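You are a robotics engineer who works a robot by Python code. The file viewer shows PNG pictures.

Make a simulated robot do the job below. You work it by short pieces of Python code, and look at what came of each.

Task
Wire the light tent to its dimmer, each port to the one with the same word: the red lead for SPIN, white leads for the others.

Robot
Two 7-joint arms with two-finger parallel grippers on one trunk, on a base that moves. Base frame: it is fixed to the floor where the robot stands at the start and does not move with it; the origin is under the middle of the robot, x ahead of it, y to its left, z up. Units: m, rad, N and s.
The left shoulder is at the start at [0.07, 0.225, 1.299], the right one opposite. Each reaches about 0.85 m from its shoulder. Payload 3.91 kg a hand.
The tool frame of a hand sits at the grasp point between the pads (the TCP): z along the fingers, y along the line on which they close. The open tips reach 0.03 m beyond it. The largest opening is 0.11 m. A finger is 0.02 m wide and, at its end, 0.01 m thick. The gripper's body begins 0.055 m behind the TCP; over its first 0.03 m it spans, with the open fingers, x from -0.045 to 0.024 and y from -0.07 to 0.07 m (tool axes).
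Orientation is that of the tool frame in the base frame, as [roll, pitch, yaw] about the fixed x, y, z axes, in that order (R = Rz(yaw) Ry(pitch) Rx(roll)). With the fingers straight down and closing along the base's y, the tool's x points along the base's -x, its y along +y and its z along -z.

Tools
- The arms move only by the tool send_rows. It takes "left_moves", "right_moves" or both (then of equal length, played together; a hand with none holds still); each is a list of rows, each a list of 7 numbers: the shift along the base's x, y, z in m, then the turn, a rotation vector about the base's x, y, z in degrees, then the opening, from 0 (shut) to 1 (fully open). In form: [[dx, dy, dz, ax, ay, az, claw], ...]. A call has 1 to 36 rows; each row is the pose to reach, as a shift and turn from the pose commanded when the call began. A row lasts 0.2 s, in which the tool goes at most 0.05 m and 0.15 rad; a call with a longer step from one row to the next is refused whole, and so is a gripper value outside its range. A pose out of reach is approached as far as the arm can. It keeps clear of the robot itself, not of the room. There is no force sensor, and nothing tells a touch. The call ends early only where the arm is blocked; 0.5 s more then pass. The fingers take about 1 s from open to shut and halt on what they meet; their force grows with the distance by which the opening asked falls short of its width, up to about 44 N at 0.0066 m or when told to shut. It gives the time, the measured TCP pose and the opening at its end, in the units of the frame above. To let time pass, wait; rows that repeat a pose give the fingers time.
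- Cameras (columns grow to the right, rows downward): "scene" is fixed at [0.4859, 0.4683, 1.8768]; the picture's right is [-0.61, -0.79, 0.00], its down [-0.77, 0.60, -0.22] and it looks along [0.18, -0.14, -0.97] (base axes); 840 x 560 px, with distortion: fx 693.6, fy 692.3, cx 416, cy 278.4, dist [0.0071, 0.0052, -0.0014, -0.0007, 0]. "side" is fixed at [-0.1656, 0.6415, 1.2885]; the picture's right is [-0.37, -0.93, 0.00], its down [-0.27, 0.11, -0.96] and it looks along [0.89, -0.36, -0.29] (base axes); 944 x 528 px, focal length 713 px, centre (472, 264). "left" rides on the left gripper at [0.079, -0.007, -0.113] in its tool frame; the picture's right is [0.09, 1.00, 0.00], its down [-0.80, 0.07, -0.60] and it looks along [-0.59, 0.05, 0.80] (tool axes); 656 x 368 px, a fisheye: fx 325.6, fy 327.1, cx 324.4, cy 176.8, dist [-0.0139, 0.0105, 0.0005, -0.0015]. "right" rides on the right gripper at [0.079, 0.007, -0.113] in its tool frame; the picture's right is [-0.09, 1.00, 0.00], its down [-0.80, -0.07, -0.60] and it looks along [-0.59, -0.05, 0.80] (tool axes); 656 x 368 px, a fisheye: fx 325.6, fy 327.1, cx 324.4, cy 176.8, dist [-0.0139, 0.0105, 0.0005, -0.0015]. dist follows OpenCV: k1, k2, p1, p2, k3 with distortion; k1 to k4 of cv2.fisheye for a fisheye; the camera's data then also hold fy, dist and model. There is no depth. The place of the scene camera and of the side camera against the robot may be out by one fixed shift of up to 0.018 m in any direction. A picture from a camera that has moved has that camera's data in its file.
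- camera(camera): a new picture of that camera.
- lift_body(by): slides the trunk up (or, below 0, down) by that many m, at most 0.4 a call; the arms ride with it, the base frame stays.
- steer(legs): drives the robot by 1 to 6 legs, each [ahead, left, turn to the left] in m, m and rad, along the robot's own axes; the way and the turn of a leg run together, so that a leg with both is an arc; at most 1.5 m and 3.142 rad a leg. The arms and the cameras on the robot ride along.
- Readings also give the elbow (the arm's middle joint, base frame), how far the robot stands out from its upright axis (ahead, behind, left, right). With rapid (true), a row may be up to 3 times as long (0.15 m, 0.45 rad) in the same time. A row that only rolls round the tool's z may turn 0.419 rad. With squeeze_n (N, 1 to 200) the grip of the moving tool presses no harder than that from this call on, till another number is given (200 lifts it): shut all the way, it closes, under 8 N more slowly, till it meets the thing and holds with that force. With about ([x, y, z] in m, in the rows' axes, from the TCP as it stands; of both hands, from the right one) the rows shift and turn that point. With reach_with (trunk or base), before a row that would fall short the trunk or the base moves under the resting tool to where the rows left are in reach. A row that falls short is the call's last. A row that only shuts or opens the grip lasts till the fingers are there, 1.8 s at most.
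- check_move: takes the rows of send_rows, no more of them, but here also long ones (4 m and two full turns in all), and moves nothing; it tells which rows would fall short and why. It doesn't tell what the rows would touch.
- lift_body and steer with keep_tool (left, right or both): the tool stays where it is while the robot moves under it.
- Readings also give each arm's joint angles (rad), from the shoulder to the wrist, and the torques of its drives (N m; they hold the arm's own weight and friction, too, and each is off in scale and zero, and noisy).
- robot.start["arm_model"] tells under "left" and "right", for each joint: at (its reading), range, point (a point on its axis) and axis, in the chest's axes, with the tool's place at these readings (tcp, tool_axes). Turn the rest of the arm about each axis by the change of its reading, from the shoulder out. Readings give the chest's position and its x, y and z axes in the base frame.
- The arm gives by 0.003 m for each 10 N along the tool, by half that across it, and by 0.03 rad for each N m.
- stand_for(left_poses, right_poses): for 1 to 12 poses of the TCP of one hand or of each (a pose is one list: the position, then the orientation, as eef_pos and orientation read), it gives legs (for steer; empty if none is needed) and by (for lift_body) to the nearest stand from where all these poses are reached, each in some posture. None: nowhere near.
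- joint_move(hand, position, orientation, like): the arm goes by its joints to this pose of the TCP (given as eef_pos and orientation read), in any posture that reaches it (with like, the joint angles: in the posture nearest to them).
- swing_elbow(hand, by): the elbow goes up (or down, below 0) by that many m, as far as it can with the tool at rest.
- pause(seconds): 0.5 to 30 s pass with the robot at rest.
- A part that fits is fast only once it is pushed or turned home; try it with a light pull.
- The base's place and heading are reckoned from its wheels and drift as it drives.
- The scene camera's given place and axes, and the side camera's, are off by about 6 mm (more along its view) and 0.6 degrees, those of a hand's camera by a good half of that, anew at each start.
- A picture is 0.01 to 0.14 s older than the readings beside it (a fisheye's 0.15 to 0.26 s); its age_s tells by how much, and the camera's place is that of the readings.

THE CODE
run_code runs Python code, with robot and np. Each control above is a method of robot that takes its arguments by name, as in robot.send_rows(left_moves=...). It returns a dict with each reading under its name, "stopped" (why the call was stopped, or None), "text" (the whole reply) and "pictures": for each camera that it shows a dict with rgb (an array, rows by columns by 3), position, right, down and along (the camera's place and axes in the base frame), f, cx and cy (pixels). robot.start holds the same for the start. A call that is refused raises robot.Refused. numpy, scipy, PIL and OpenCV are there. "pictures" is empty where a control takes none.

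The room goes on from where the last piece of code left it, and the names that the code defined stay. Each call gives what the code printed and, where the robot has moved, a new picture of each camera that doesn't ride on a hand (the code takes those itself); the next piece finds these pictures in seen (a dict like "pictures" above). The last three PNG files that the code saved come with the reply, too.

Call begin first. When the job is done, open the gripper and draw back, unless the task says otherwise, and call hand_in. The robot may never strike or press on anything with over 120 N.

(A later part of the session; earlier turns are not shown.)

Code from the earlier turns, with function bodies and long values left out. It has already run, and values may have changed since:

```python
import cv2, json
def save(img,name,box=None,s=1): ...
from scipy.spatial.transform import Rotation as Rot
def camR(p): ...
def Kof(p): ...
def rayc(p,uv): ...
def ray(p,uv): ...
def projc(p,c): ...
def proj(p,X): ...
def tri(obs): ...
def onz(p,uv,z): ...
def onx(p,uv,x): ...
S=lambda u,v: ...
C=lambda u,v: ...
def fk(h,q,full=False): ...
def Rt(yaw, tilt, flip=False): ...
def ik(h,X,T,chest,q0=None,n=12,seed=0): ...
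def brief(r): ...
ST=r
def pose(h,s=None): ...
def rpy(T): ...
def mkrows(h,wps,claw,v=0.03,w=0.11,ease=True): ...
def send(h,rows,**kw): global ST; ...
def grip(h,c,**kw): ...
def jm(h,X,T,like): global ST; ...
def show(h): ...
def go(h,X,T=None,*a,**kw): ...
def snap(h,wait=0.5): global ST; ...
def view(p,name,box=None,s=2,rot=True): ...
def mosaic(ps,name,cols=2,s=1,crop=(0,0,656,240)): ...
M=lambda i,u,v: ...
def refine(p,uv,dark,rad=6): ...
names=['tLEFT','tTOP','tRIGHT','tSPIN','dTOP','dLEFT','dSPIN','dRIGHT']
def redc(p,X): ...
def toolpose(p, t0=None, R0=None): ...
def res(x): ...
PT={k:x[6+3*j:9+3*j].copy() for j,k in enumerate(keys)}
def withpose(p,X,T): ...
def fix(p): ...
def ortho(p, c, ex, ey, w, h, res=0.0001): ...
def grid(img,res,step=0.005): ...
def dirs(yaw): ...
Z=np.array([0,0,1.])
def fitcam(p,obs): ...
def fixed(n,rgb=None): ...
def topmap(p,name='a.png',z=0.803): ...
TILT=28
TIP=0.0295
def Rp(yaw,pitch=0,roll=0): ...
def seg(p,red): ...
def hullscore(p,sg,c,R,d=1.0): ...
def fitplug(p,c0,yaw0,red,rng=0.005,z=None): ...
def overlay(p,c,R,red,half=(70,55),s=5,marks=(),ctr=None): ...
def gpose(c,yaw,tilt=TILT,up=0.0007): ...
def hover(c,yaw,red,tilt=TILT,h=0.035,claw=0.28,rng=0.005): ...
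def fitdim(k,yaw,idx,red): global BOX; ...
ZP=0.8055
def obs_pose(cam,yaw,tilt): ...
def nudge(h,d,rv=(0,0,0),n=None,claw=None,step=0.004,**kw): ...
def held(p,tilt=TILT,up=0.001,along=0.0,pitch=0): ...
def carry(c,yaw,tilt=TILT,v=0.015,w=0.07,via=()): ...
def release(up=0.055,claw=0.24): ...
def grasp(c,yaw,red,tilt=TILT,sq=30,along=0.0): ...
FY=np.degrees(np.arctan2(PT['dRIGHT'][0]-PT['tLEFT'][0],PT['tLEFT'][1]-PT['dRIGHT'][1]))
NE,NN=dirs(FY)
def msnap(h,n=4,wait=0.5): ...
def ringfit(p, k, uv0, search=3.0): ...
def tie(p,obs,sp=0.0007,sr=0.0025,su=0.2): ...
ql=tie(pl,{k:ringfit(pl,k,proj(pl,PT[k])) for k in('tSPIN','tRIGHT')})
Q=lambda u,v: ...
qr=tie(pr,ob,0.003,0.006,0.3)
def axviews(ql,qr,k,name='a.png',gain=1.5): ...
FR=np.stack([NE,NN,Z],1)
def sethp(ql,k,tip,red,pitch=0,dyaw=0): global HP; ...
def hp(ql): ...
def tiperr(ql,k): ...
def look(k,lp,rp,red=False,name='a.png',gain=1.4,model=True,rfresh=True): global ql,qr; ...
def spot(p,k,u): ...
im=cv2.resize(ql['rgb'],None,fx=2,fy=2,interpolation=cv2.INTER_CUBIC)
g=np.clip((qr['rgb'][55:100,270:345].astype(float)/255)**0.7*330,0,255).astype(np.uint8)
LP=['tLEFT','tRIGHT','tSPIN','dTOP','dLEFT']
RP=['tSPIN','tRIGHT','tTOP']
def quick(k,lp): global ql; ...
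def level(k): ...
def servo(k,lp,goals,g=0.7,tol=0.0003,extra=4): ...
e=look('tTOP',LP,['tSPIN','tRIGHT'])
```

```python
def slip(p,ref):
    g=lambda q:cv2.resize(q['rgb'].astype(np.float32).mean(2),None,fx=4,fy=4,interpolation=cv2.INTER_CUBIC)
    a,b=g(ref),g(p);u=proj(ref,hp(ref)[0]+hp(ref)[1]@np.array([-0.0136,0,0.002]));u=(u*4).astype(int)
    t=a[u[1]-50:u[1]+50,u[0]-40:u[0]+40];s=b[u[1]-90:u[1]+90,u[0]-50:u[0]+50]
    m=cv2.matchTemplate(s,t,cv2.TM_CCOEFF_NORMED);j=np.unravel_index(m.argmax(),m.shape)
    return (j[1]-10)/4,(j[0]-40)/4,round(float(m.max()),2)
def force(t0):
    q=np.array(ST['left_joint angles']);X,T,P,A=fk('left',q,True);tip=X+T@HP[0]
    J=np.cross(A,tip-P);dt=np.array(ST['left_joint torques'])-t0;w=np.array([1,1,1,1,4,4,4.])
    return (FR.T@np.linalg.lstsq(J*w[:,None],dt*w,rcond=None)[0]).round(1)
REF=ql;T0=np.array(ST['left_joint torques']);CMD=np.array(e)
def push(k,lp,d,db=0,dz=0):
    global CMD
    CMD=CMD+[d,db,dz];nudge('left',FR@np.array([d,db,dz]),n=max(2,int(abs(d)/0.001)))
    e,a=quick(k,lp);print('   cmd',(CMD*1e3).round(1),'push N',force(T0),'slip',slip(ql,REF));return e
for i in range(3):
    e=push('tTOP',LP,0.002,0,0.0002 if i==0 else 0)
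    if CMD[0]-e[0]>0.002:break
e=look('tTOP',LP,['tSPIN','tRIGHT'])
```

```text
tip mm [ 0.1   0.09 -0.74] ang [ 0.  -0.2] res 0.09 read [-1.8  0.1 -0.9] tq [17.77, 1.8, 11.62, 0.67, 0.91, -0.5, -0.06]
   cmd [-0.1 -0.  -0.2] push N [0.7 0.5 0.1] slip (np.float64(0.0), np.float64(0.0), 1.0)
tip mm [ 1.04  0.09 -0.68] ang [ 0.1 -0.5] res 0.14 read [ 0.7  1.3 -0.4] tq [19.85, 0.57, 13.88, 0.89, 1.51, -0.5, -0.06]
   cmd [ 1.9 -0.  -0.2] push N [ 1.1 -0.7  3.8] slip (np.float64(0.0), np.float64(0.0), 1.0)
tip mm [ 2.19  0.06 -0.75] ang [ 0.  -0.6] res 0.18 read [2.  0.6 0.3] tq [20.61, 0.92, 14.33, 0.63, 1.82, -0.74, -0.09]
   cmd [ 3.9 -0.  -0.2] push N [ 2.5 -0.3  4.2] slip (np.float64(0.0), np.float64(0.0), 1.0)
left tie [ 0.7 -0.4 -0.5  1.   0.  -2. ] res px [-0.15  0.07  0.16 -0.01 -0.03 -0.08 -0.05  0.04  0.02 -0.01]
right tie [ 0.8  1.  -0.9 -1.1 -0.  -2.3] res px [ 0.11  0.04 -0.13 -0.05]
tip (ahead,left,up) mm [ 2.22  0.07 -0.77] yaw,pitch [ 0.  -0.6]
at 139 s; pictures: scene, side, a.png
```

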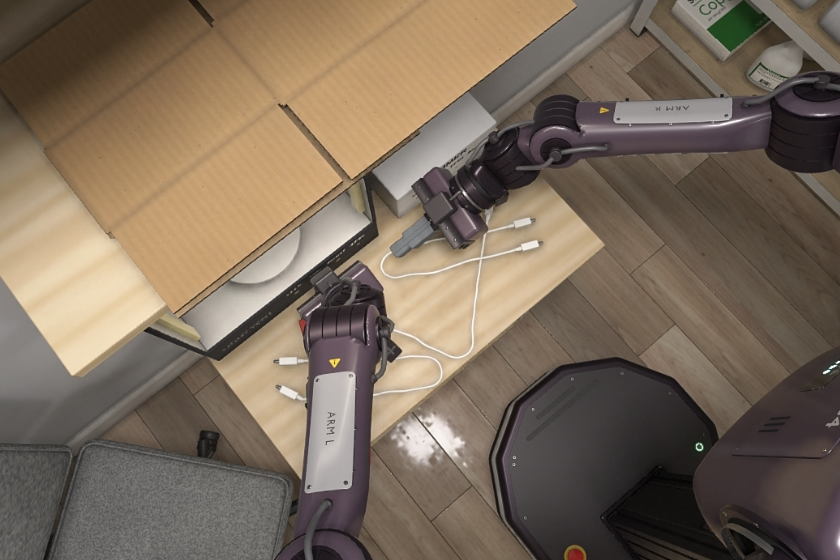

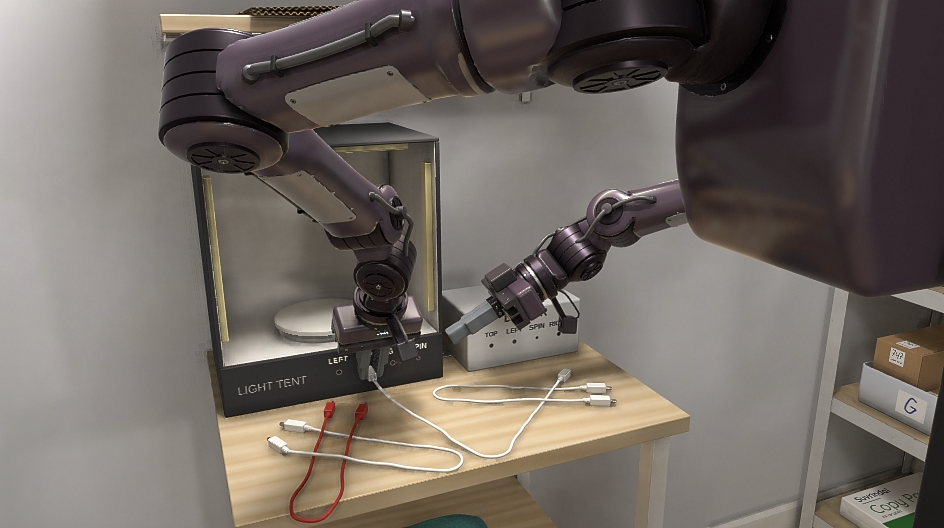

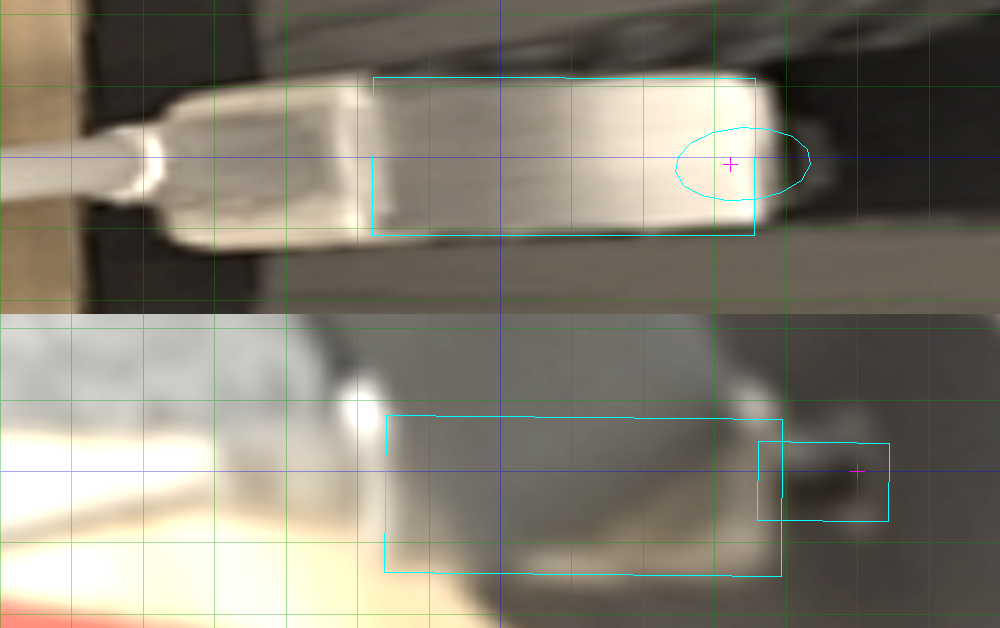

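```python
last=e[0]
for i in range(6):
    e=push('tTOP',LP,0.002,0,-0.0006 if i==0 else 0)
    f=force(T0)
    if np.linalg.norm(f)>20 or CMD[0]-e[0]>0.005:break
e=look('tTOP',LP,['tSPIN','tRIGHT'])
```

```text
tip mm [ 3.32  0.12 -0.75] ang [-0.1 -0.6] res 0.14 read [ 2.3 -0.1  0.6] tq [21.25, 1.14, 14.73, 0.11, 2.02, -1.01, -0.08]
   cmd [ 5.9 -0.  -0.8] push N [3.8 0.3 4.3] slip (np.float64(0.0), np.float64(0.0), 0.99)
tip mm [ 4.43  0.04 -0.8 ] ang [ 0.  -0.7] res 0.16 read [ 2.9 -0.1 -0.1] tq [21.49, 0.72, 14.7, -0.59, 2.33, -1.09, -0.06]
   cmd [ 7.9 -0.  -0.8] push N [6.5 0.  1.9] slip (np.float64(0.0), np.float64(0.0), 0.99)
tip mm [ 5.09  0.06 -0.77] ang [-0.2 -0.6] res 0.13 read [ 4.1 -0.1 -2. ] tq [22.06, 1.56, 15.51, -1.4, 2.62, -1.43, -0.1]
   cmd [ 9.9 -0.  -0.8] push N [8.4 1.  1.9] slip (np.float64(0.0), np.float64(0.0), 0.99)
tip mm [ 8.29  0.07 -0.63] ang [ 0.  -0.4] res 0.16 read [ 7.5 -0.  -1.4] tq [20.95, 0.51, 14.95, 0.1, 2.37, -0.75, -0.1]
   cmd [11.9 -0.  -0.8] push N [ 5.8 -1.1  1.9] slip (np.float64(0.0), np.float64(0.0), 0.99)
tip mm [ 9.25  0.02 -0.77] ang [-0.  -0.7] res 0.13 read [ 8.6  0.2 -0.7] tq [22.02, -0.39, 15.77, -0.42, 2.79, -0.89, -0.11]
   cmd [13.9 -0.  -0.8] push N [ 7.9 -1.5  1.8] slip (np.float64(0.0), np.float64(0.0), 0.99)
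tip mm [ 9.3   0.02 -0.77] ang [-0.2 -1. ] res 0.12 read [ 8.6  0.2 -0.8] tq [23.58, 0.2, 16.42, -1.9, 3.33, -1.51, -0.13]
   cmd [15.9 -0.  -0.8] push N [11.7 -0.1  1.2] slip (np.float64(0.0), np.float64(0.0), 0.99)
left tie [ 0.7  0.1  0.2  1.8 -0.3 -1.7] res px [-0.05  0.1  -0.02 -0.05  0.1  -0.04 -0.07  0.09  0.02 -0.07]
right tie [ 0.9  0.  -0.7 -0.2 -0.1 -1.4] res px [ 0.05 -0.   -0.06  0.  ]
tip (ahead,left,up) mm [ 9.3   0.03 -0.76] yaw,pitch [-0.2 -1. ]
at 146 s; pictures: scene, side, a.png
```

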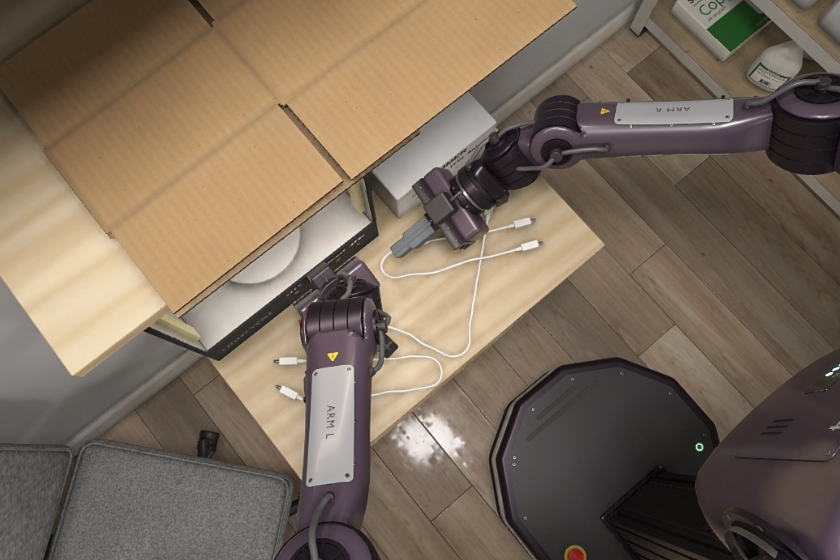

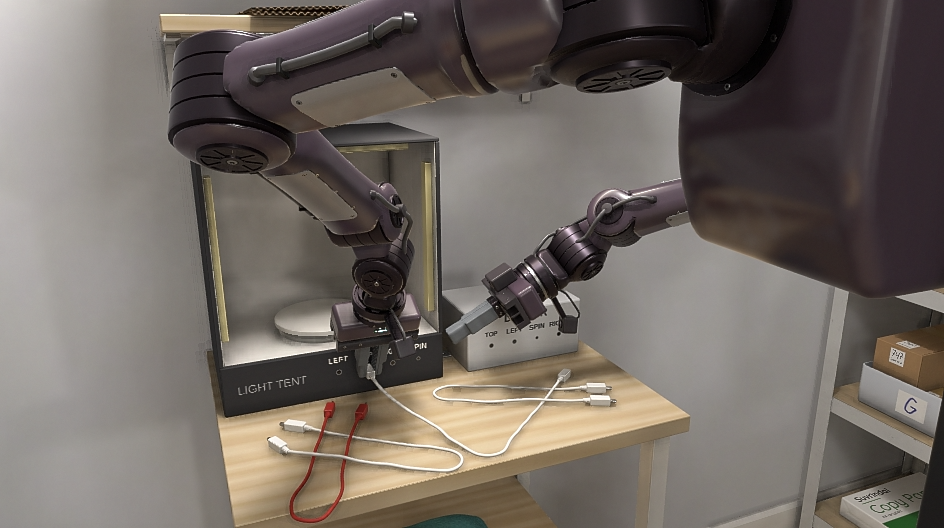

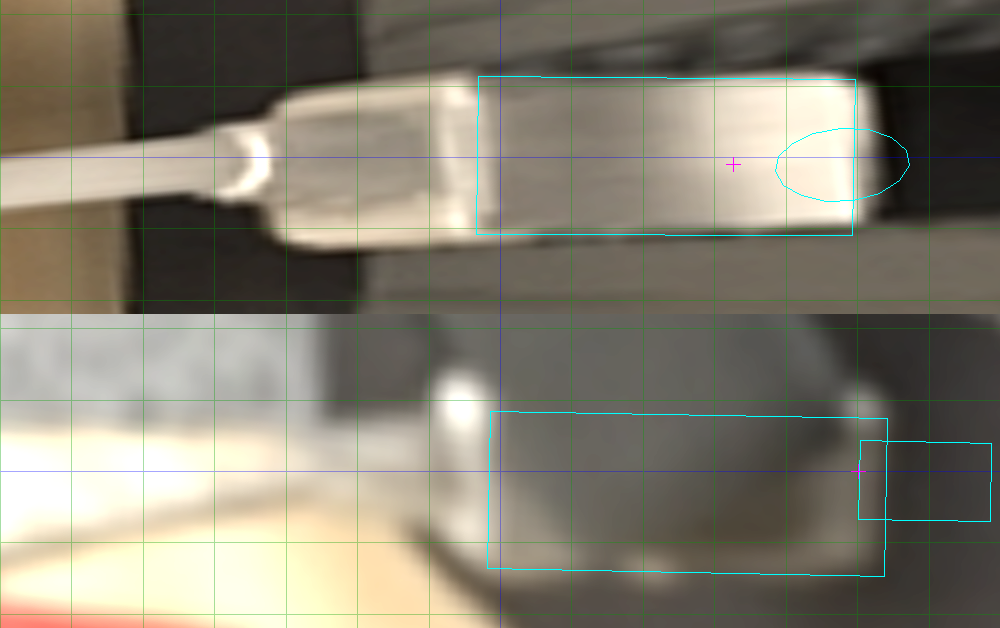

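```python
e=push('tTOP',LP,0.002)
e=push('tTOP',LP,-(CMD[0]-e[0]))
e=push('tTOP',LP,-0.0015)
e=push('tTOP',LP,-0.001)
```

```text
tip mm [ 9.33  0.05 -0.8 ] ang [-0.2 -1.2] res 0.14 read [ 8.6  0.2 -0.9] tq [24.47, 0.53, 17.13, -2.85, 3.66, -2.03, -0.14]
   cmd [17.9 -0.  -0.8] push N [14.   0.9  1.2] slip (np.float64(0.0), np.float64(0.0), 0.99)
tip mm [ 9.27  0.02 -0.73] ang [ 0.  -0.2] res 0.18 read [ 8.6  0.2 -0.6] tq [18.28, 0.74, 12.33, 1.75, 1.4, -0.14, -0.13]
   cmd [ 9.3 -0.  -0.8] push N [ 1.1 -1.6  0.7] slip (np.float64(0.0), np.float64(0.0), 0.99)
tip mm [ 9.24  0.01 -0.72] ang [ 0. -0.] res 0.17 read [ 8.6  0.1 -0.6] tq [17.09, 0.59, 11.33, 2.21, 1.07, 0.22, -0.1]
   cmd [ 7.8 -0.  -0.8] push N [-0.1 -2.2 -0.7] slip (np.float64(0.0), np.float64(0.0), 0.99)
tip mm [ 9.2   0.04 -0.66] ang [0.  0.1] res 0.08 read [ 8.5  0.2 -0.6] tq [15.53, 0.74, 10.01, 2.9, 0.31, 0.62, -0.08]
   cmd [ 6.8 -0.  -0.8] push N [-3.8 -2.3 -0.6] slip (np.float64(0.0), np.float64(0.0), 0.99)
at 152 s; pictures: scene, side
```

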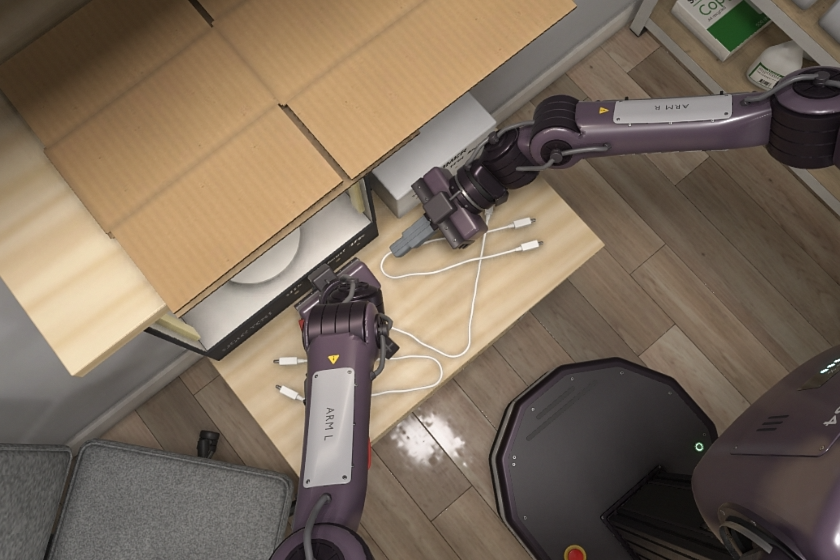

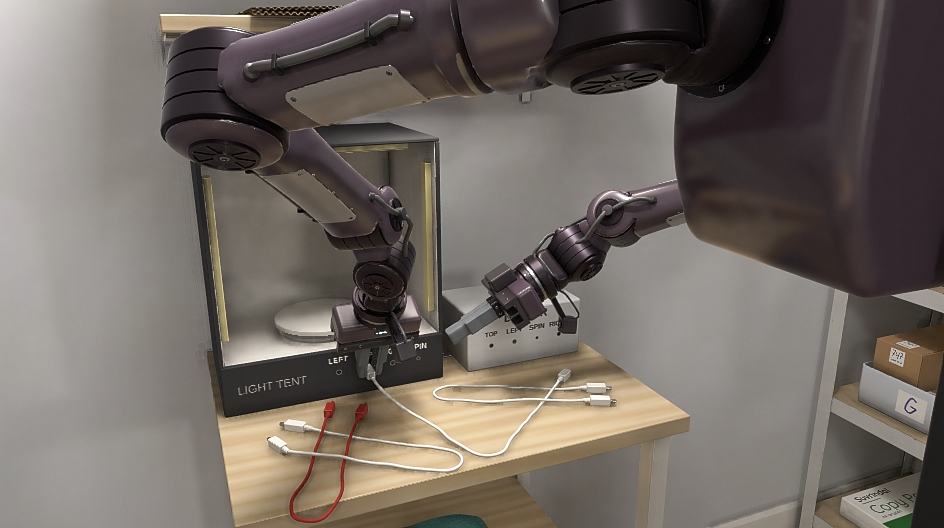

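```python
e=push('tTOP',LP,0.005);e=push('tTOP',LP,-0.002)
SEAT=[('tTOP',ql,HP,e)]
def letgo():
    grip('left',0.21);T=pose('left')[1];nudge('left',-T[:,2]*0.02+[0,0,0.003],step=0.005);nudge('left',[-0.02,0,0.03],step=0.012)
letgo()
pl=fix(msnap('left',2));pr=fix(msnap('right',3,wait=0))
ql=tie(pl,{j:ringfit(pl,j,proj(pl,PT[j]),4) for j in ['tRIGHT','tSPIN','dTOP']})
qr=tie(pr,{j:refine(pr,proj(qr,PT[j]),False) for j in ['tRIGHT','tSPIN']},0.003,0.006,0.3)
c0=PT['tTOP']-NE*0.02
save(np.vstack([grid(ortho(ql,c0+Z*0.0057,NE,NN,0.07,0.022,7e-5),7e-5),grid(ortho(qr,c0-NN*0.0055,NE,Z,0.07,0.022,7e-5),7e-5)]),'a.png')
```

```text
tip mm [ 9.2   0.02 -0.74] ang [-0.1 -0.2] res 0.14 read [ 8.5  0.2 -0.6] tq [18.71, 0.62, 12.28, 0.64, 1.37, -0.3, -0.11]
   cmd [11.8 -0.  -0.8] push N [ 2.3 -1.  -0.1] slip (np.float64(0.0), np.float64(0.0), 0.99)
tip mm [ 9.19  0.01 -0.73] ang [-0.1 -0.2] res 0.12 read [ 8.5  0.3 -0.7] tq [18.34, 1.2, 12.03, 0.91, 1.2, -0.39, -0.1]
   cmd [ 9.8 -0.  -0.8] push N [ 1.4 -0.4  0.4] slip (np.float64(0.0), np.float64(0.0), 0.99)
left tie [ 0.2 -0.6 -0.3  0.5  0.1  0.6] res px [-0.02  0.1  -0.07 -0.15  0.09  0.04]
right tie [ 0.6  1.2 -0.5 -2.1 -0.1 -1.5] res px [-0.1  -0.11  0.09  0.09]
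at 158 s; pictures: scene, side, a.png
```

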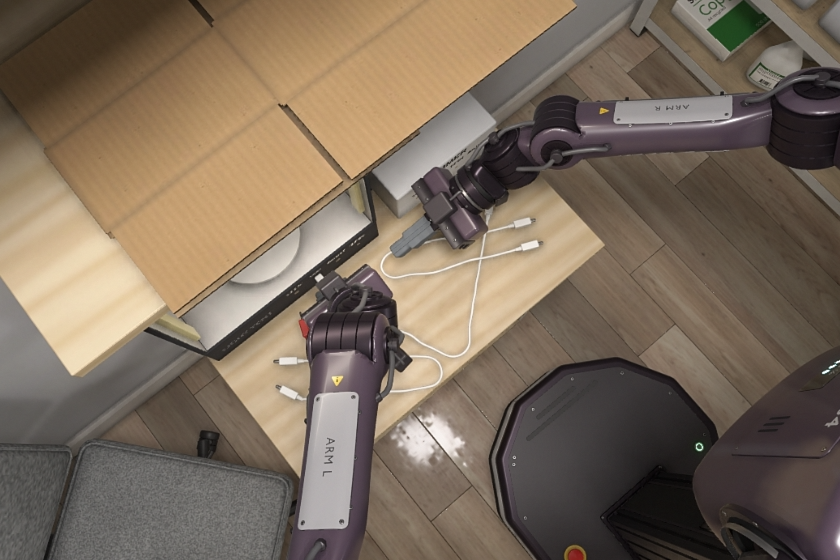

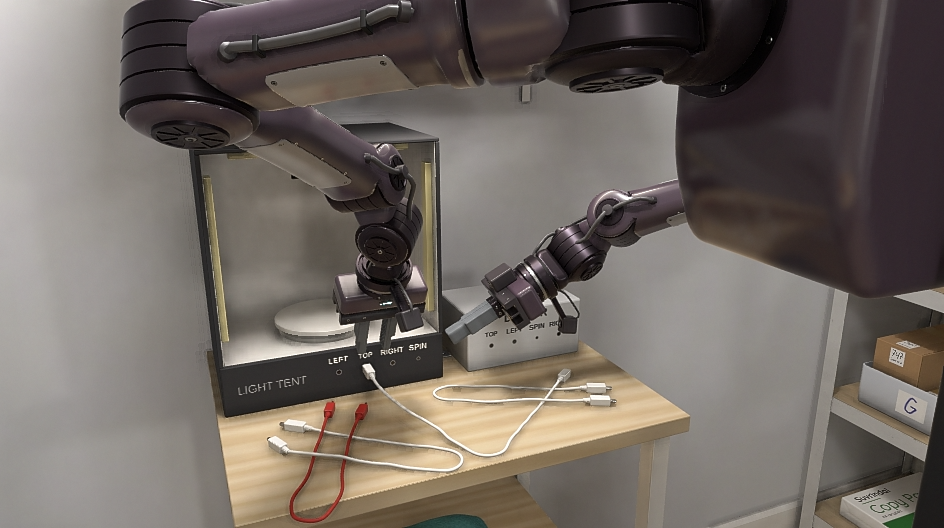

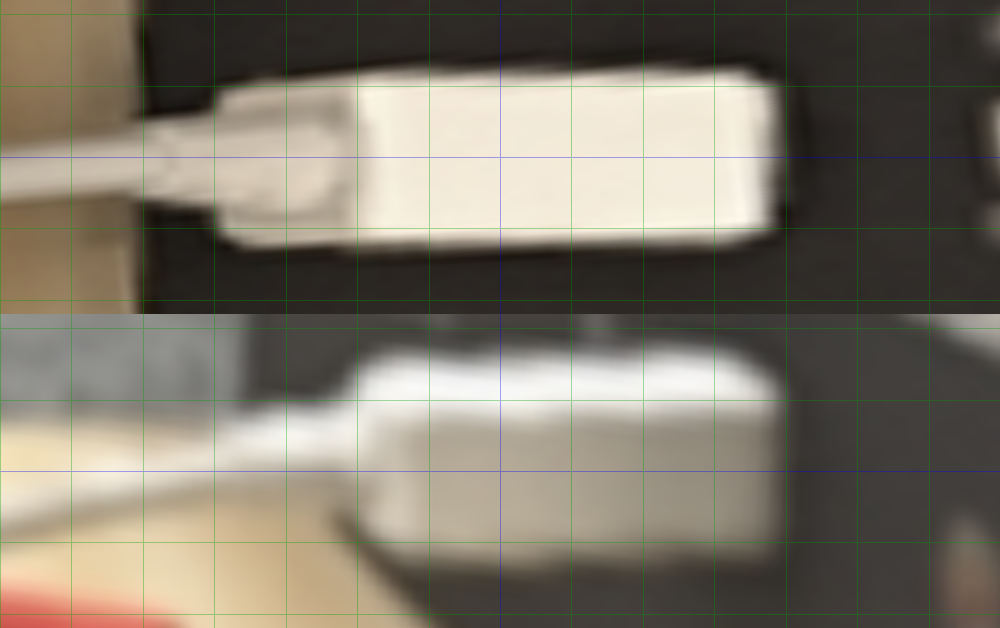

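```python
def obs_to(k,dy=0.26,x=0.70,z=0.895,yaw=84,tilt=60):
    X,T=obs_pose([x,PT[k][1]-dy,z],yaw,tilt);go('right',X+[0,-0.03,0.005],T);go('right',X,T,v=0.015)
def obs_away():
    x0,t0=pose('right');X,T=obs_pose([0.68,-0.22,0.92],84,60);go('right',X,T,via=[(x0+[-0.01,-0.03,0.02],t0)])
obs_away()
go('left',[0.64,0.44,0.93],Rt(-30,28));topmap(fixed('scene'),'b.png')
c,yaw,p=hover(np.array([0.7092,0.1502,ZP]),-49,False,claw=0.26);show('left')
```

```text
plug [0.7098 0.1495 0.8055] -49.9 score 0.39
left [0.6991 0.1589 0.8687] [-179.91   28.13  131.21] w 0.0286 q [ 1.24  0.39 -1.83  1.42 -0.62 -0.29  1.59] elbow [0.5007, 0.4951, 1.2219]
at 168 s; pictures: scene, side, b.png, a.png
```

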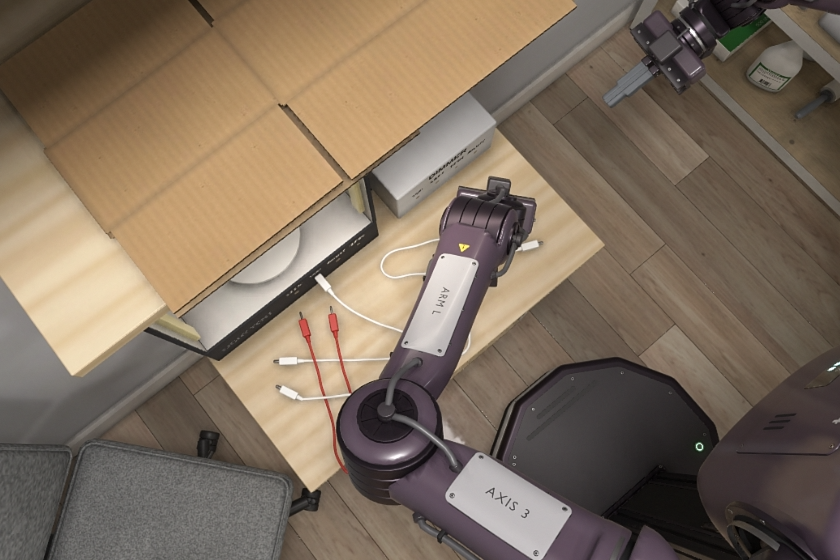

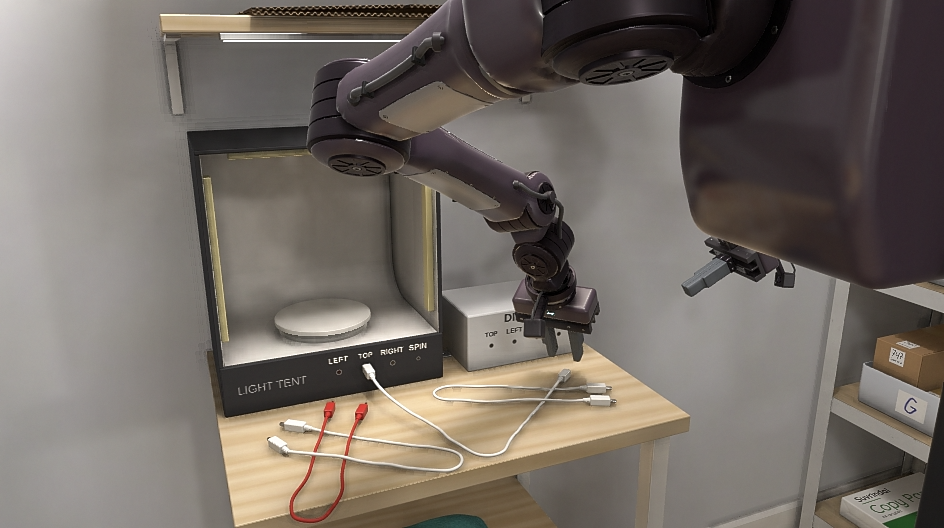

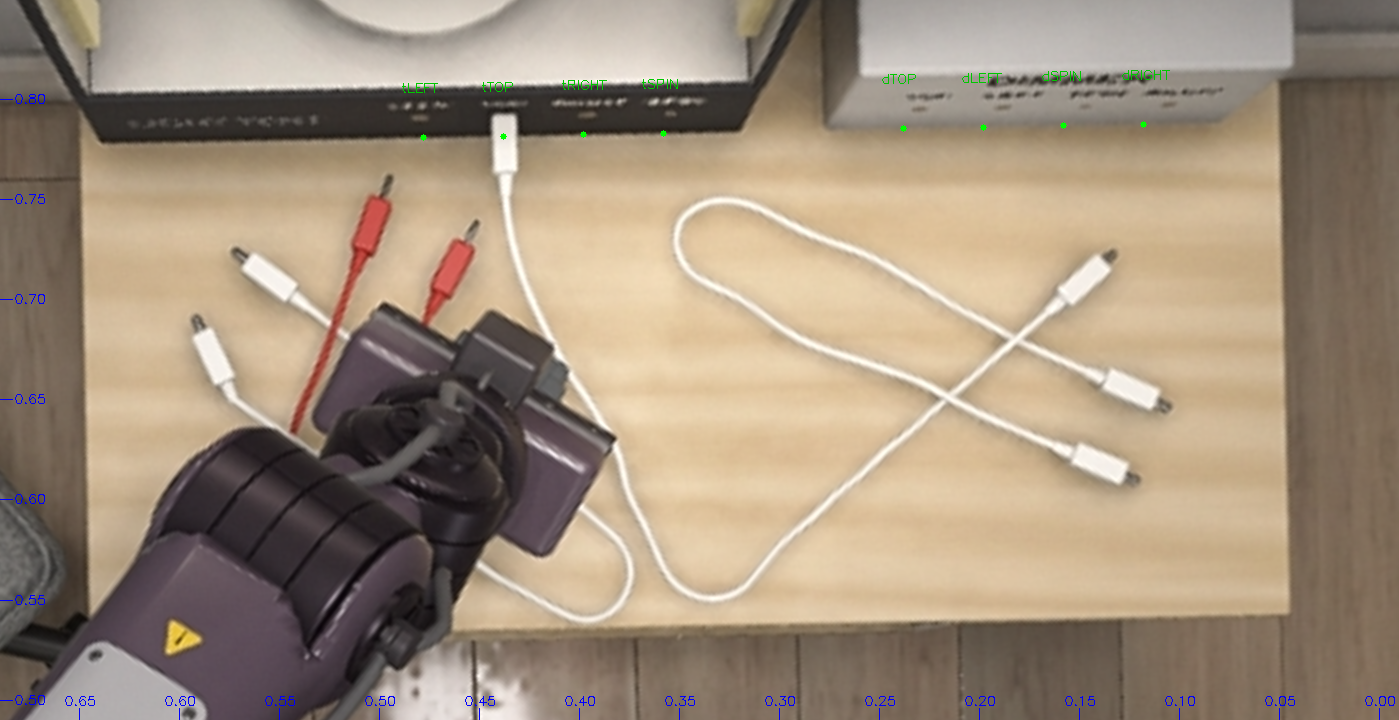

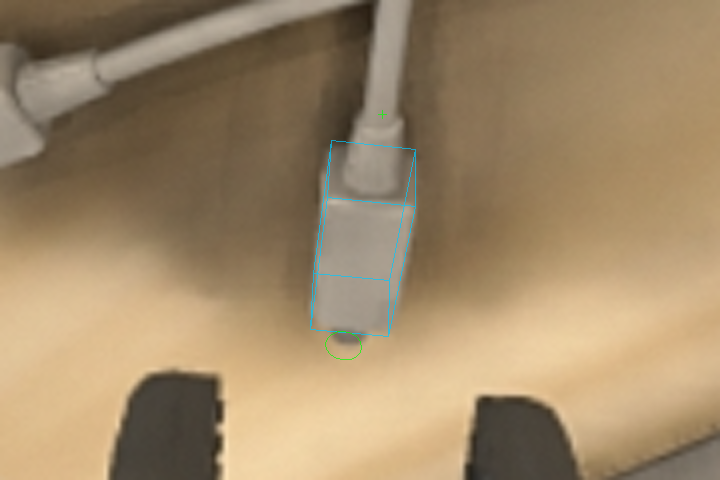

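```python
import inspect
HL,HW,HH=0.0141,0.0057,0.0057
def sethp(ql,k,tip,red,pitch=0,dyaw=0):
    global HP
    R=Rp(FY+dyaw,pitch);L=0.028 if red else 0.0235;c=PT[k]+FR@np.array(tip)-R[:,0]*L
    HP=(ql['Tf'].T@(c-ql['Xf']),ql['Tf'].T@R,L);print('held at',HP[0])
def inithp(pg,red,tilt=TILT):
    # from the grasp: plug flat on the table, found along its axis in the picture
    global HP
    X,T=pg['Xf'],pg['Tf'];R=T@Rt(0,tilt).T;c=X+T@np.array([0,0.0003,TIP]);c[2]=0.8056
    HP=(T.T@(c-X),T.T@R,0.028 if red else 0.0235)
def adj(da=0,db=0,dz=0,dp=0,dy=0):
    global HP
    HP=(HP[0]+HP[1]@np.array([da,db,dz])*1e-3,HP[1]@Rp(dy,dp),HP[2]);print('held at',HP[0])
def draw(k,red,side=True,name='a.png',gain=(1.3,1.3)):
    c0=PT[k]-NE*0.025;out=[];res=0.00007
    c,R=hp(ql);e,a=tiperr(ql,k);print('tip (ahead,left,up) mm',(e*1e3).round(2),'yaw,pitch',a.round(1))
    c0=c0+NE*min(0,e[0]+0.008);b=(c-c0)@NN;z=(c-c0)@Z
    for q,cc,ey,top,g in [(ql,c0+Z*(z+HH),NN,1,gain[0])]+([(qr,c0+NN*b,Z,0,gain[1])] if side else []):
        im=np.clip(ortho(q,cc,NE,ey,0.08,0.022,res)*float(g),0,255).astype(np.uint8);h,w=im.shape[:2]
        def px(X):
            d=X-q['position'];n=np.cross(NE,ey);Y=q['position']+d*((cc-q['position'])@n)/(d@n)-cc
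            return int(round(w/2+Y@NE/res)),int(round(h/2-Y@ey/res))
        r=0.00175 if red else 0.00275;L=HP[2]
        if top: polys=[[(-HL,-HW,HH),(HL,-HW,HH),(HL,HW,HH),(-HL,HW,HH)],[(-HL,-HW,-HH),(-HL,HW,-HH)],[(L,r*np.cos(t),r*np.sin(t)) for t in np.linspace(0,6.283,16)]]
        else: polys=[[(-HL,-HW,-HH),(HL,-HW,-HH),(HL,-HW,HH),(-HL,-HW,HH)],[(HL,0,-r),(L,0,-r),(L,0,r),(HL,0,r)]]
        for P in polys: cv2.polylines(im,[np.array([px(c+R@np.array(v)) for v in P])],True,(0,220,255),1)
        cv2.drawMarker(im,px(PT[k]),(255,0,255),cv2.MARKER_CROSS,14);cv2.drawMarker(im,px(c+R@np.array([-0.0245,0,0])),(0,220,255),cv2.MARKER_CROSS,14)
        out.append(im)
    save(np.vstack(out),name);return e
def look(k,lp,rp,red=False,name='a.png',gain=(1.3,1.3)):
    global ql,qr
    pl=fix(msnap('left',2));ql=tie(pl,{j:ringfit(pl,j,proj(pl,PT[j]),4) for j in lp})
    if rp:
        pr=fix(msnap('right',3,wait=0))
        sh=min([np.array([i,j]) for i in np.arange(-5,5.1,.5) for j in np.arange(-5,5.1,.5)],key=lambda s:sum(spot(pr,j,proj(pr,PT[j])+s) for j in rp))
        qr=tie(pr,{j:refine(pr,proj(pr,PT[j])+sh,j[0]=='d',6 if j[0]=='t' else 8) for j in rp},0.003,0.006,0.3)
    return draw(k,red,bool(rp),name,gain)
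def showports(name='b.png'):
    ims=[]
    for q in (ql,qr):
        im=cv2.resize(q['rgb'],None,fx=1.5,fy=1.5,interpolation=cv2.INTER_CUBIC)
        for k in names: cv2.circle(im,tuple(int(v) for v in (proj(q,PT[k])*1.5+.25).round()),12,(0,255,0),1)
        ims.append(im[40:290] if q is ql else im[:200])
    save(np.vstack(ims),name)
pg=grasp(c,yaw,False);inithp(pg,False)
nudge('left',[0,0,0.012],step=0.006)
carry(PT['dTOP']-NE*0.0385,FY,via=[([0.73,0.19,0.83],-28)],v=0.01);show('left')
obs_to('dTOP')
e=look('dTOP',['tSPIN','tRIGHT','dSPIN','dRIGHT'],['dRIGHT','dSPIN','dLEFT','dTOP']);showports()
```

```text
pre-grasp: plug [0.7081 0.1505 0.8055] -47.6 score 0.33 step [-0.0006  0.0013 -0.0028]
width 0.011 tool [0.6992 0.1615 0.8347]
left [0.7335 0.2364 0.8671] [-179.91   28.13 -179.05] w 0.011 q [ 1.12  0.41 -1.63  1.38 -0.86 -0.73  2.3 ] elbow [0.4887, 0.4955, 1.1947]
left tie [ 0.7 -0.3 -0.3  2.1 -0.  -2.6] res px [-0.06 -0.02 -0.01  0.06  0.07  0.05 -0.04 -0.09]
right tie [ 0.5  2.8 -1.1 -1.1  0.1 -2.3] res px [ 0.07  0.07 -0.03 -0.   -0.03 -0.22 -0.03  0.14]
tip (ahead,left,up) mm [-13.42  -0.37  -1.74] yaw,pitch [-0.4  0.1]
at 180 s; pictures: scene, side, a.png, b.png
```

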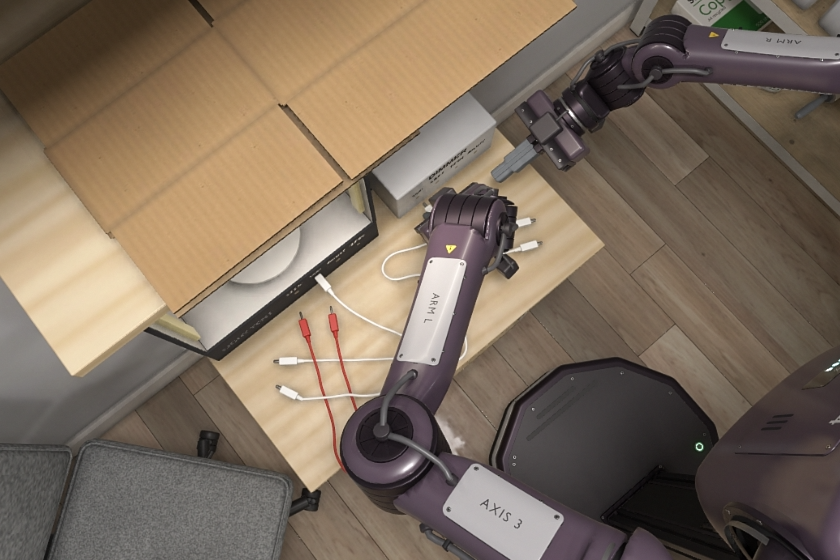

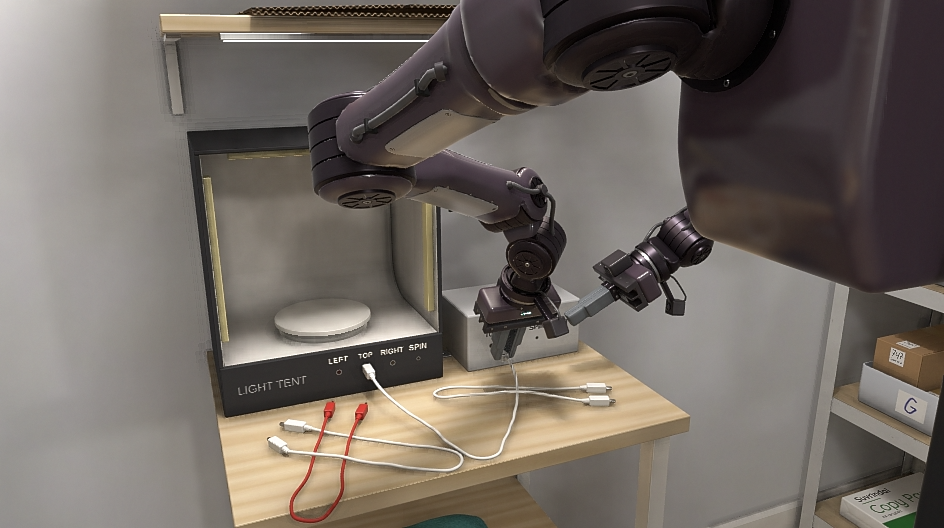

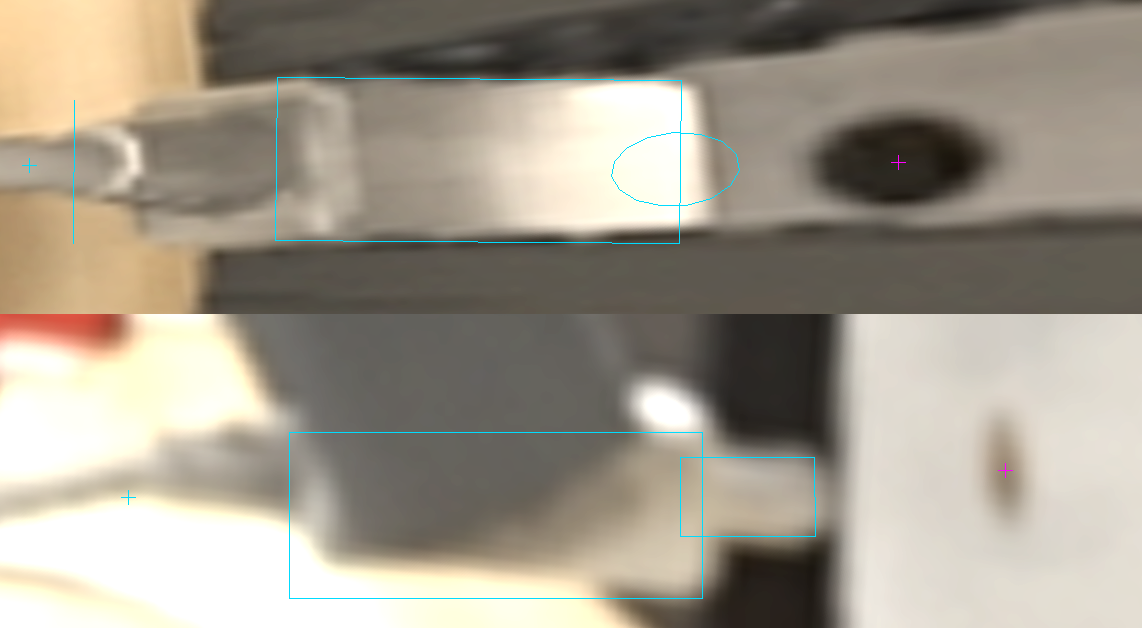

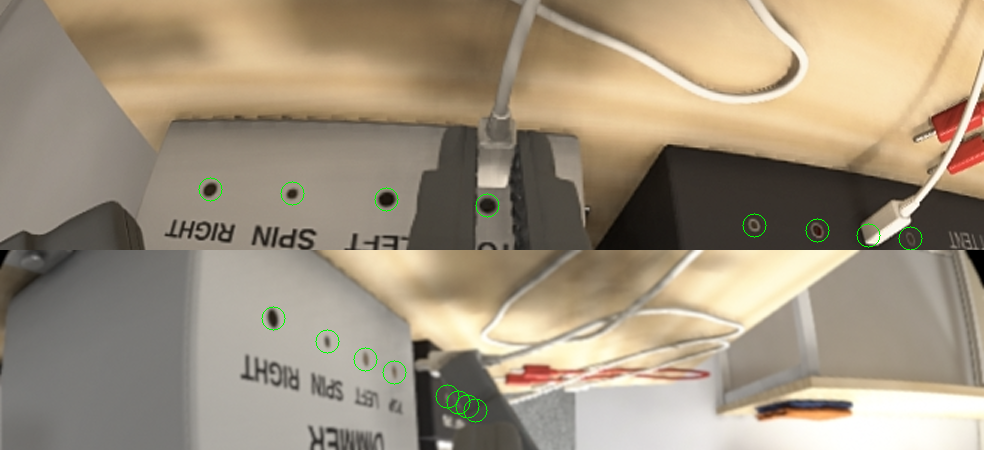

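```python
adj(da=1.0,db=0.1,dz=1.0,dp=-2.4)
LP=['tSPIN','tRIGHT','dLEFT','dSPIN','dRIGHT']
level('dTOP')
e=servo('dTOP',LP,[-0.008,-0.005,-0.003,-0.002],g=0.6,tol=0.00035)
e=look('dTOP',LP,['dRIGHT','dSPIN','dLEFT'],gain=(1.3,1.0))
```

```text
held at [0.0001 0.0004 0.0318]
tip mm [-12.92  -0.78  -2.13] ang [0.1 0.2] res 0.08 read [-12.5  -0.4  -1.1] tq [18.35, -0.53, 11.16, 2.63, 0.69, -0.55, -0.03]
tip mm [-8.6  -0.34 -0.94] ang [0.2 0.2] res 0.18 read [-9.6  0.4  0.4] tq [18.76, -0.47, 11.15, 2.87, 0.67, -0.44, -0.08]
tip mm [-6.27  0.44  0.33] ang [0.2 0.2] res 0.14 read [-6.1  0.3  1.7] tq [18.91, -0.73, 11.1, 2.69, 0.67, -0.43, -0.06]
tip mm [-3.12  0.44  0.21] ang [0.2 0.1] res 0.12 read [-4.7 -0.3  0.5] tq [19.06, -0.56, 11.19, 2.87, 0.64, -0.43, -0.06]
tip mm [-2.16 -0.15  0.4 ] ang [0.2 0.1] res 0.12 read [-3.   0.   0.6] tq [19.46, -0.41, 11.0, 2.53, 0.71, -0.39, -0.07]
tip mm [-2.07 -0.02  0.32] ang [0.2 0.1] res 0.14 read [-2.7  0.3  0.5] tq [19.54, -0.89, 11.11, 2.37, 0.73, -0.36, -0.08]
left tie [ 0.5 -0.6 -0.5  0.7  0.1 -0.8] res px [-0.04 -0.02  0.    0.04 -0.09 -0.02  0.1  -0.02 -0.01  0.02]
right tie [ 0.6  2.8 -1.1 -2.1  0.1 -1.9] res px [ 0.08  0.06 -0.03 -0.05 -0.06 -0.03]
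tip (ahead,left,up) mm [-1.66  0.13  0.28] yaw,pitch [0.2 0.1]
at 188 s; pictures: scene, side, a.png
```

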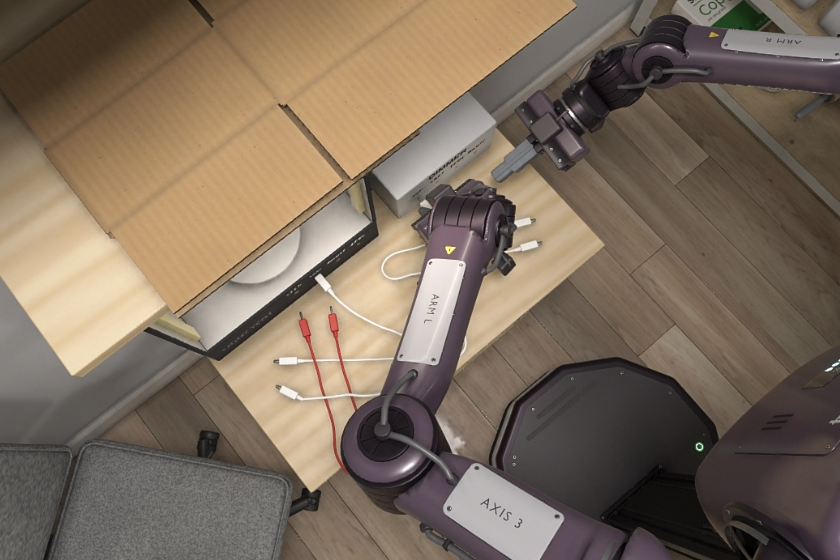

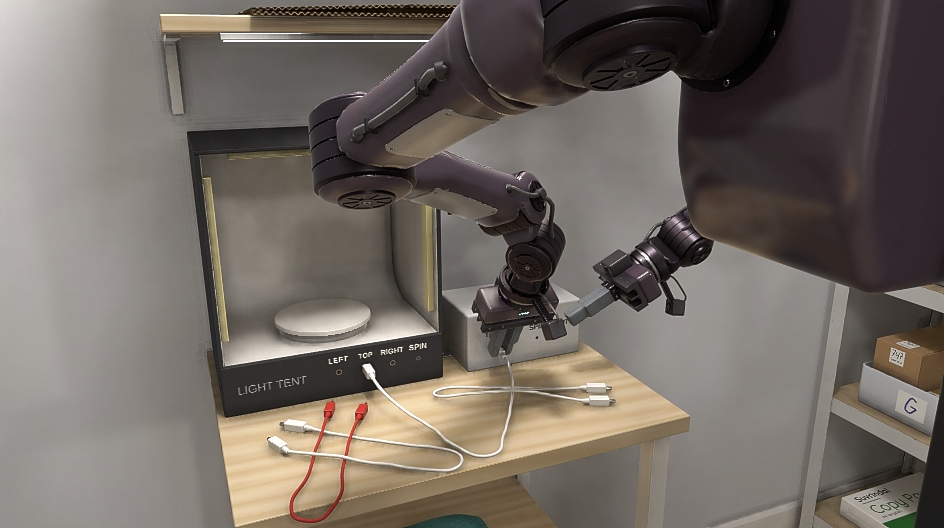

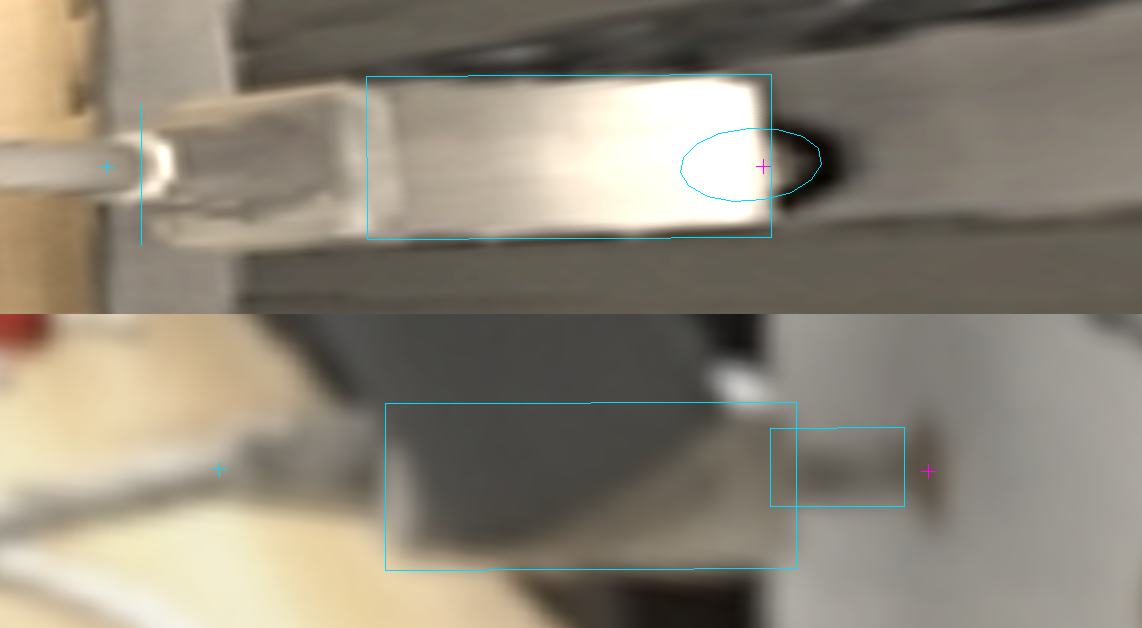

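```python
def insert(k,lp,e,red,fmax=20):
    global REF,T0,CMD
    REF=ql;T0=np.array(ST['left_joint torques']);CMD=np.array(e);seat=0.0135 if red else 0.009
    db,dz=-0.5*e[1],-0.5*e[2];last=e[0]
    for i in range(20):
        e=push(k,lp,0.002,db,dz);f=force(T0);s=slip(ql,REF);db=dz=0
        if abs(s[1])>1.1: print('SLIP');return False,e
        if e[0]<0.0018 and CMD[0]-e[0]>0.0035: print('MISSED');return False,e
        if e[0]>0.0015:
            if abs(f[2])>3.5: dz=-np.sign(f[2])*0.0004
            if abs(f[1])>3.5: db=-np.sign(f[1])*0.0004
        if e[0]>seat-0.0015 and e[0]-last<0.00025 and CMD[0]-e[0]>0.006: print('HOME');return True,e
        if f[0]>fmax or CMD[0]-e[0]>0.012: print('STUCK');return False,e
        last=e[0]
    return False,e
def pulltest(k,lp,e):
    a0=e[0];e=push(k,lp,-(CMD[0]-e[0]));e=push(k,lp,-0.0022);ok=a0-e[0]<0.0006;print('held under pull:',ok)
    e=push(k,lp,0.0062);e=push(k,lp,-0.003);return ok,e
ok,e=insert('dTOP',LP,e,False)
if ok: ok,e=pulltest('dTOP',LP,e)
e=look('dTOP',LP,['dRIGHT','dSPIN','dLEFT'],gain=(1.3,1.0))
```

```text
tip mm [-0.12  0.34  0.09] ang [0.2 0.2] res 0.09 read [ 0.4  0.4 -1. ] tq [18.39, -0.36, 10.48, 2.56, 0.63, -0.26, -0.08]
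   cmd [0.3 0.1 0.1] push N [ 0.8 -0.2 -2.6] slip (np.float64(0.0), np.float64(0.0), 1.0)
tip mm [0.97 0.31 0.16] ang [0.3 0.1] res 0.1 read [ 0.2  0.7 -0.5] tq [20.0, -1.94, 12.04, 2.45, 1.07, -0.45, -0.09]
   cmd [2.3 0.1 0.1] push N [ 1.4 -1.1  0.1] slip (np.float64(0.0), np.float64(0.0), 0.99)
tip mm [2.76 0.32 0.05] ang [0.2 0.1] res 0.1 read [ 1.6 -0.2 -0.2] tq [20.53, -1.29, 12.16, 1.91, 1.32, -0.46, -0.09]
   cmd [4.3 0.1 0.1] push N [ 3.5 -1.4 -1.2] slip (np.float64(0.0), np.float64(0.0), 0.99)
tip mm [4.03 0.31 0.12] ang [ 0.1 -0.2] res 0.12 read [3.3 1.3 0.1] tq [21.95, -0.96, 13.19, 1.54, 1.65, -0.94, -0.09]
   cmd [6.3 0.1 0.1] push N [ 4.9 -0.8  0.7] slip (np.float64(0.0), np.float64(0.0), 0.98)
tip mm [4.38 0.3  0.18] ang [ 0.2 -0.2] res 0.12 read [3.7 1.3 0.2] tq [22.65, -1.28, 13.64, 1.32, 1.94, -0.95, -0.13]
   cmd [8.3 0.1 0.1] push N [ 6.2 -1.5  0.7] slip (np.float64(0.0), np.float64(0.0), 0.98)
tip mm [5.14 0.24 0.08] ang [ 0.1 -0.4] res 0.09 read [4.1 0.8 0.2] tq [23.89, -0.61, 14.14, 0.53, 2.29, -1.26, -0.13]
   cmd [10.3  0.1  0.1] push N [ 8.6 -1.2  0.6] slip (np.float64(0.0), np.float64(0.0), 0.97)
tip mm [9.53 0.18 0.02] ang [ 0.1 -0.2] res 0.1 read [ 8.5 -0.2  0.2] tq [22.95, -0.71, 13.07, 0.76, 2.07, -0.97, -0.12]
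   cmd [12.3  0.1  0.1] push N [ 7.8 -1.5 -1. ] slip (np.float64(0.0), np.float64(0.0), 0.97)
tip mm [9.55 0.14 0.02] ang [ 0.1 -0.2] res 0.09 read [ 8.5 -0.2  0.2] tq [23.03, -0.49, 13.2, 0.42, 2.08, -1.12, -0.09]
   cmd [14.3  0.1  0.1] push N [ 8.4 -1.1 -1. ] slip (np.float64(0.0), np.float64(0.0), 0.96)
tip mm [9.51 0.13 0.03] ang [ 0.1 -0.5] res 0.08 read [ 8.4 -0.2  0.2] tq [25.42, -0.81, 15.17, -0.37, 2.8, -1.63, -0.14]
   cmd [16.3  0.1  0.1] push N [11.3 -1.4  1.3] slip (np.float64(0.0), np.float64(0.0), 0.96)
HOME
tip mm [9.45 0.17 0.15] ang [0.3 0.3] res 0.11 read [ 8.5 -0.2  0.3] tq [18.15, -1.38, 10.26, 3.08, 0.81, 0.03, -0.1]
   cmd [9.5 0.1 0.1] push N [ 1.  -1.7 -3.5] slip (np.float64(0.0), np.float64(0.0), 0.96)
tip mm [9.36 0.21 0.14] ang [0.3 0.3] res 0.11 read [ 8.5 -0.4  0.2] tq [17.28, -1.91, 10.09, 4.05, 0.33, 0.43, -0.09]
   cmd [7.3 0.1 0.1] push N [-2.9 -1.6 -1.9] slip (np.float64(0.0), np.float64(0.0), 0.96)
held under pull: True
tip mm [9.53 0.13 0.03] ang [ 0.2 -0.1] res 0.1 read [ 8.5 -0.3  0.1] tq [21.19, -1.59, 12.64, 1.23, 1.56, -0.37, -0.18]
   cmd [13.5  0.1  0.1] push N [ 5.  -2.1 -1.9] slip (np.float64(0.0), np.float64(0.0), 0.96)
tip mm [9.47 0.16 0.11] ang [0.2 0.1] res 0.12 read [ 8.5 -0.2  0.2] tq [19.21, -1.32, 11.07, 2.32, 1.13, 0.02, -0.11]
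   cmd [10.5  0.1  0.1] push N [ 2.9 -2.2 -3.8] slip (np.float64(0.0), np.float64(0.0), 0.96)
left tie [ 0.8 -0.1 -0.   1.1 -0.2 -2.2] res px [ 0.01 -0.01 -0.07  0.04  0.02  0.03  0.01 -0.05 -0.01  0.  ]
right tie [ 0.7  3.4 -0.9 -0.9  0.  -4.5] res px [ 0.02  0.01  0.19  0.04 -0.25 -0.06]
tip (ahead,left,up) mm [9.47 0.15 0.09] yaw,pitch [0.2 0.1]
at 205 s; pictures: scene, side, a.png
```

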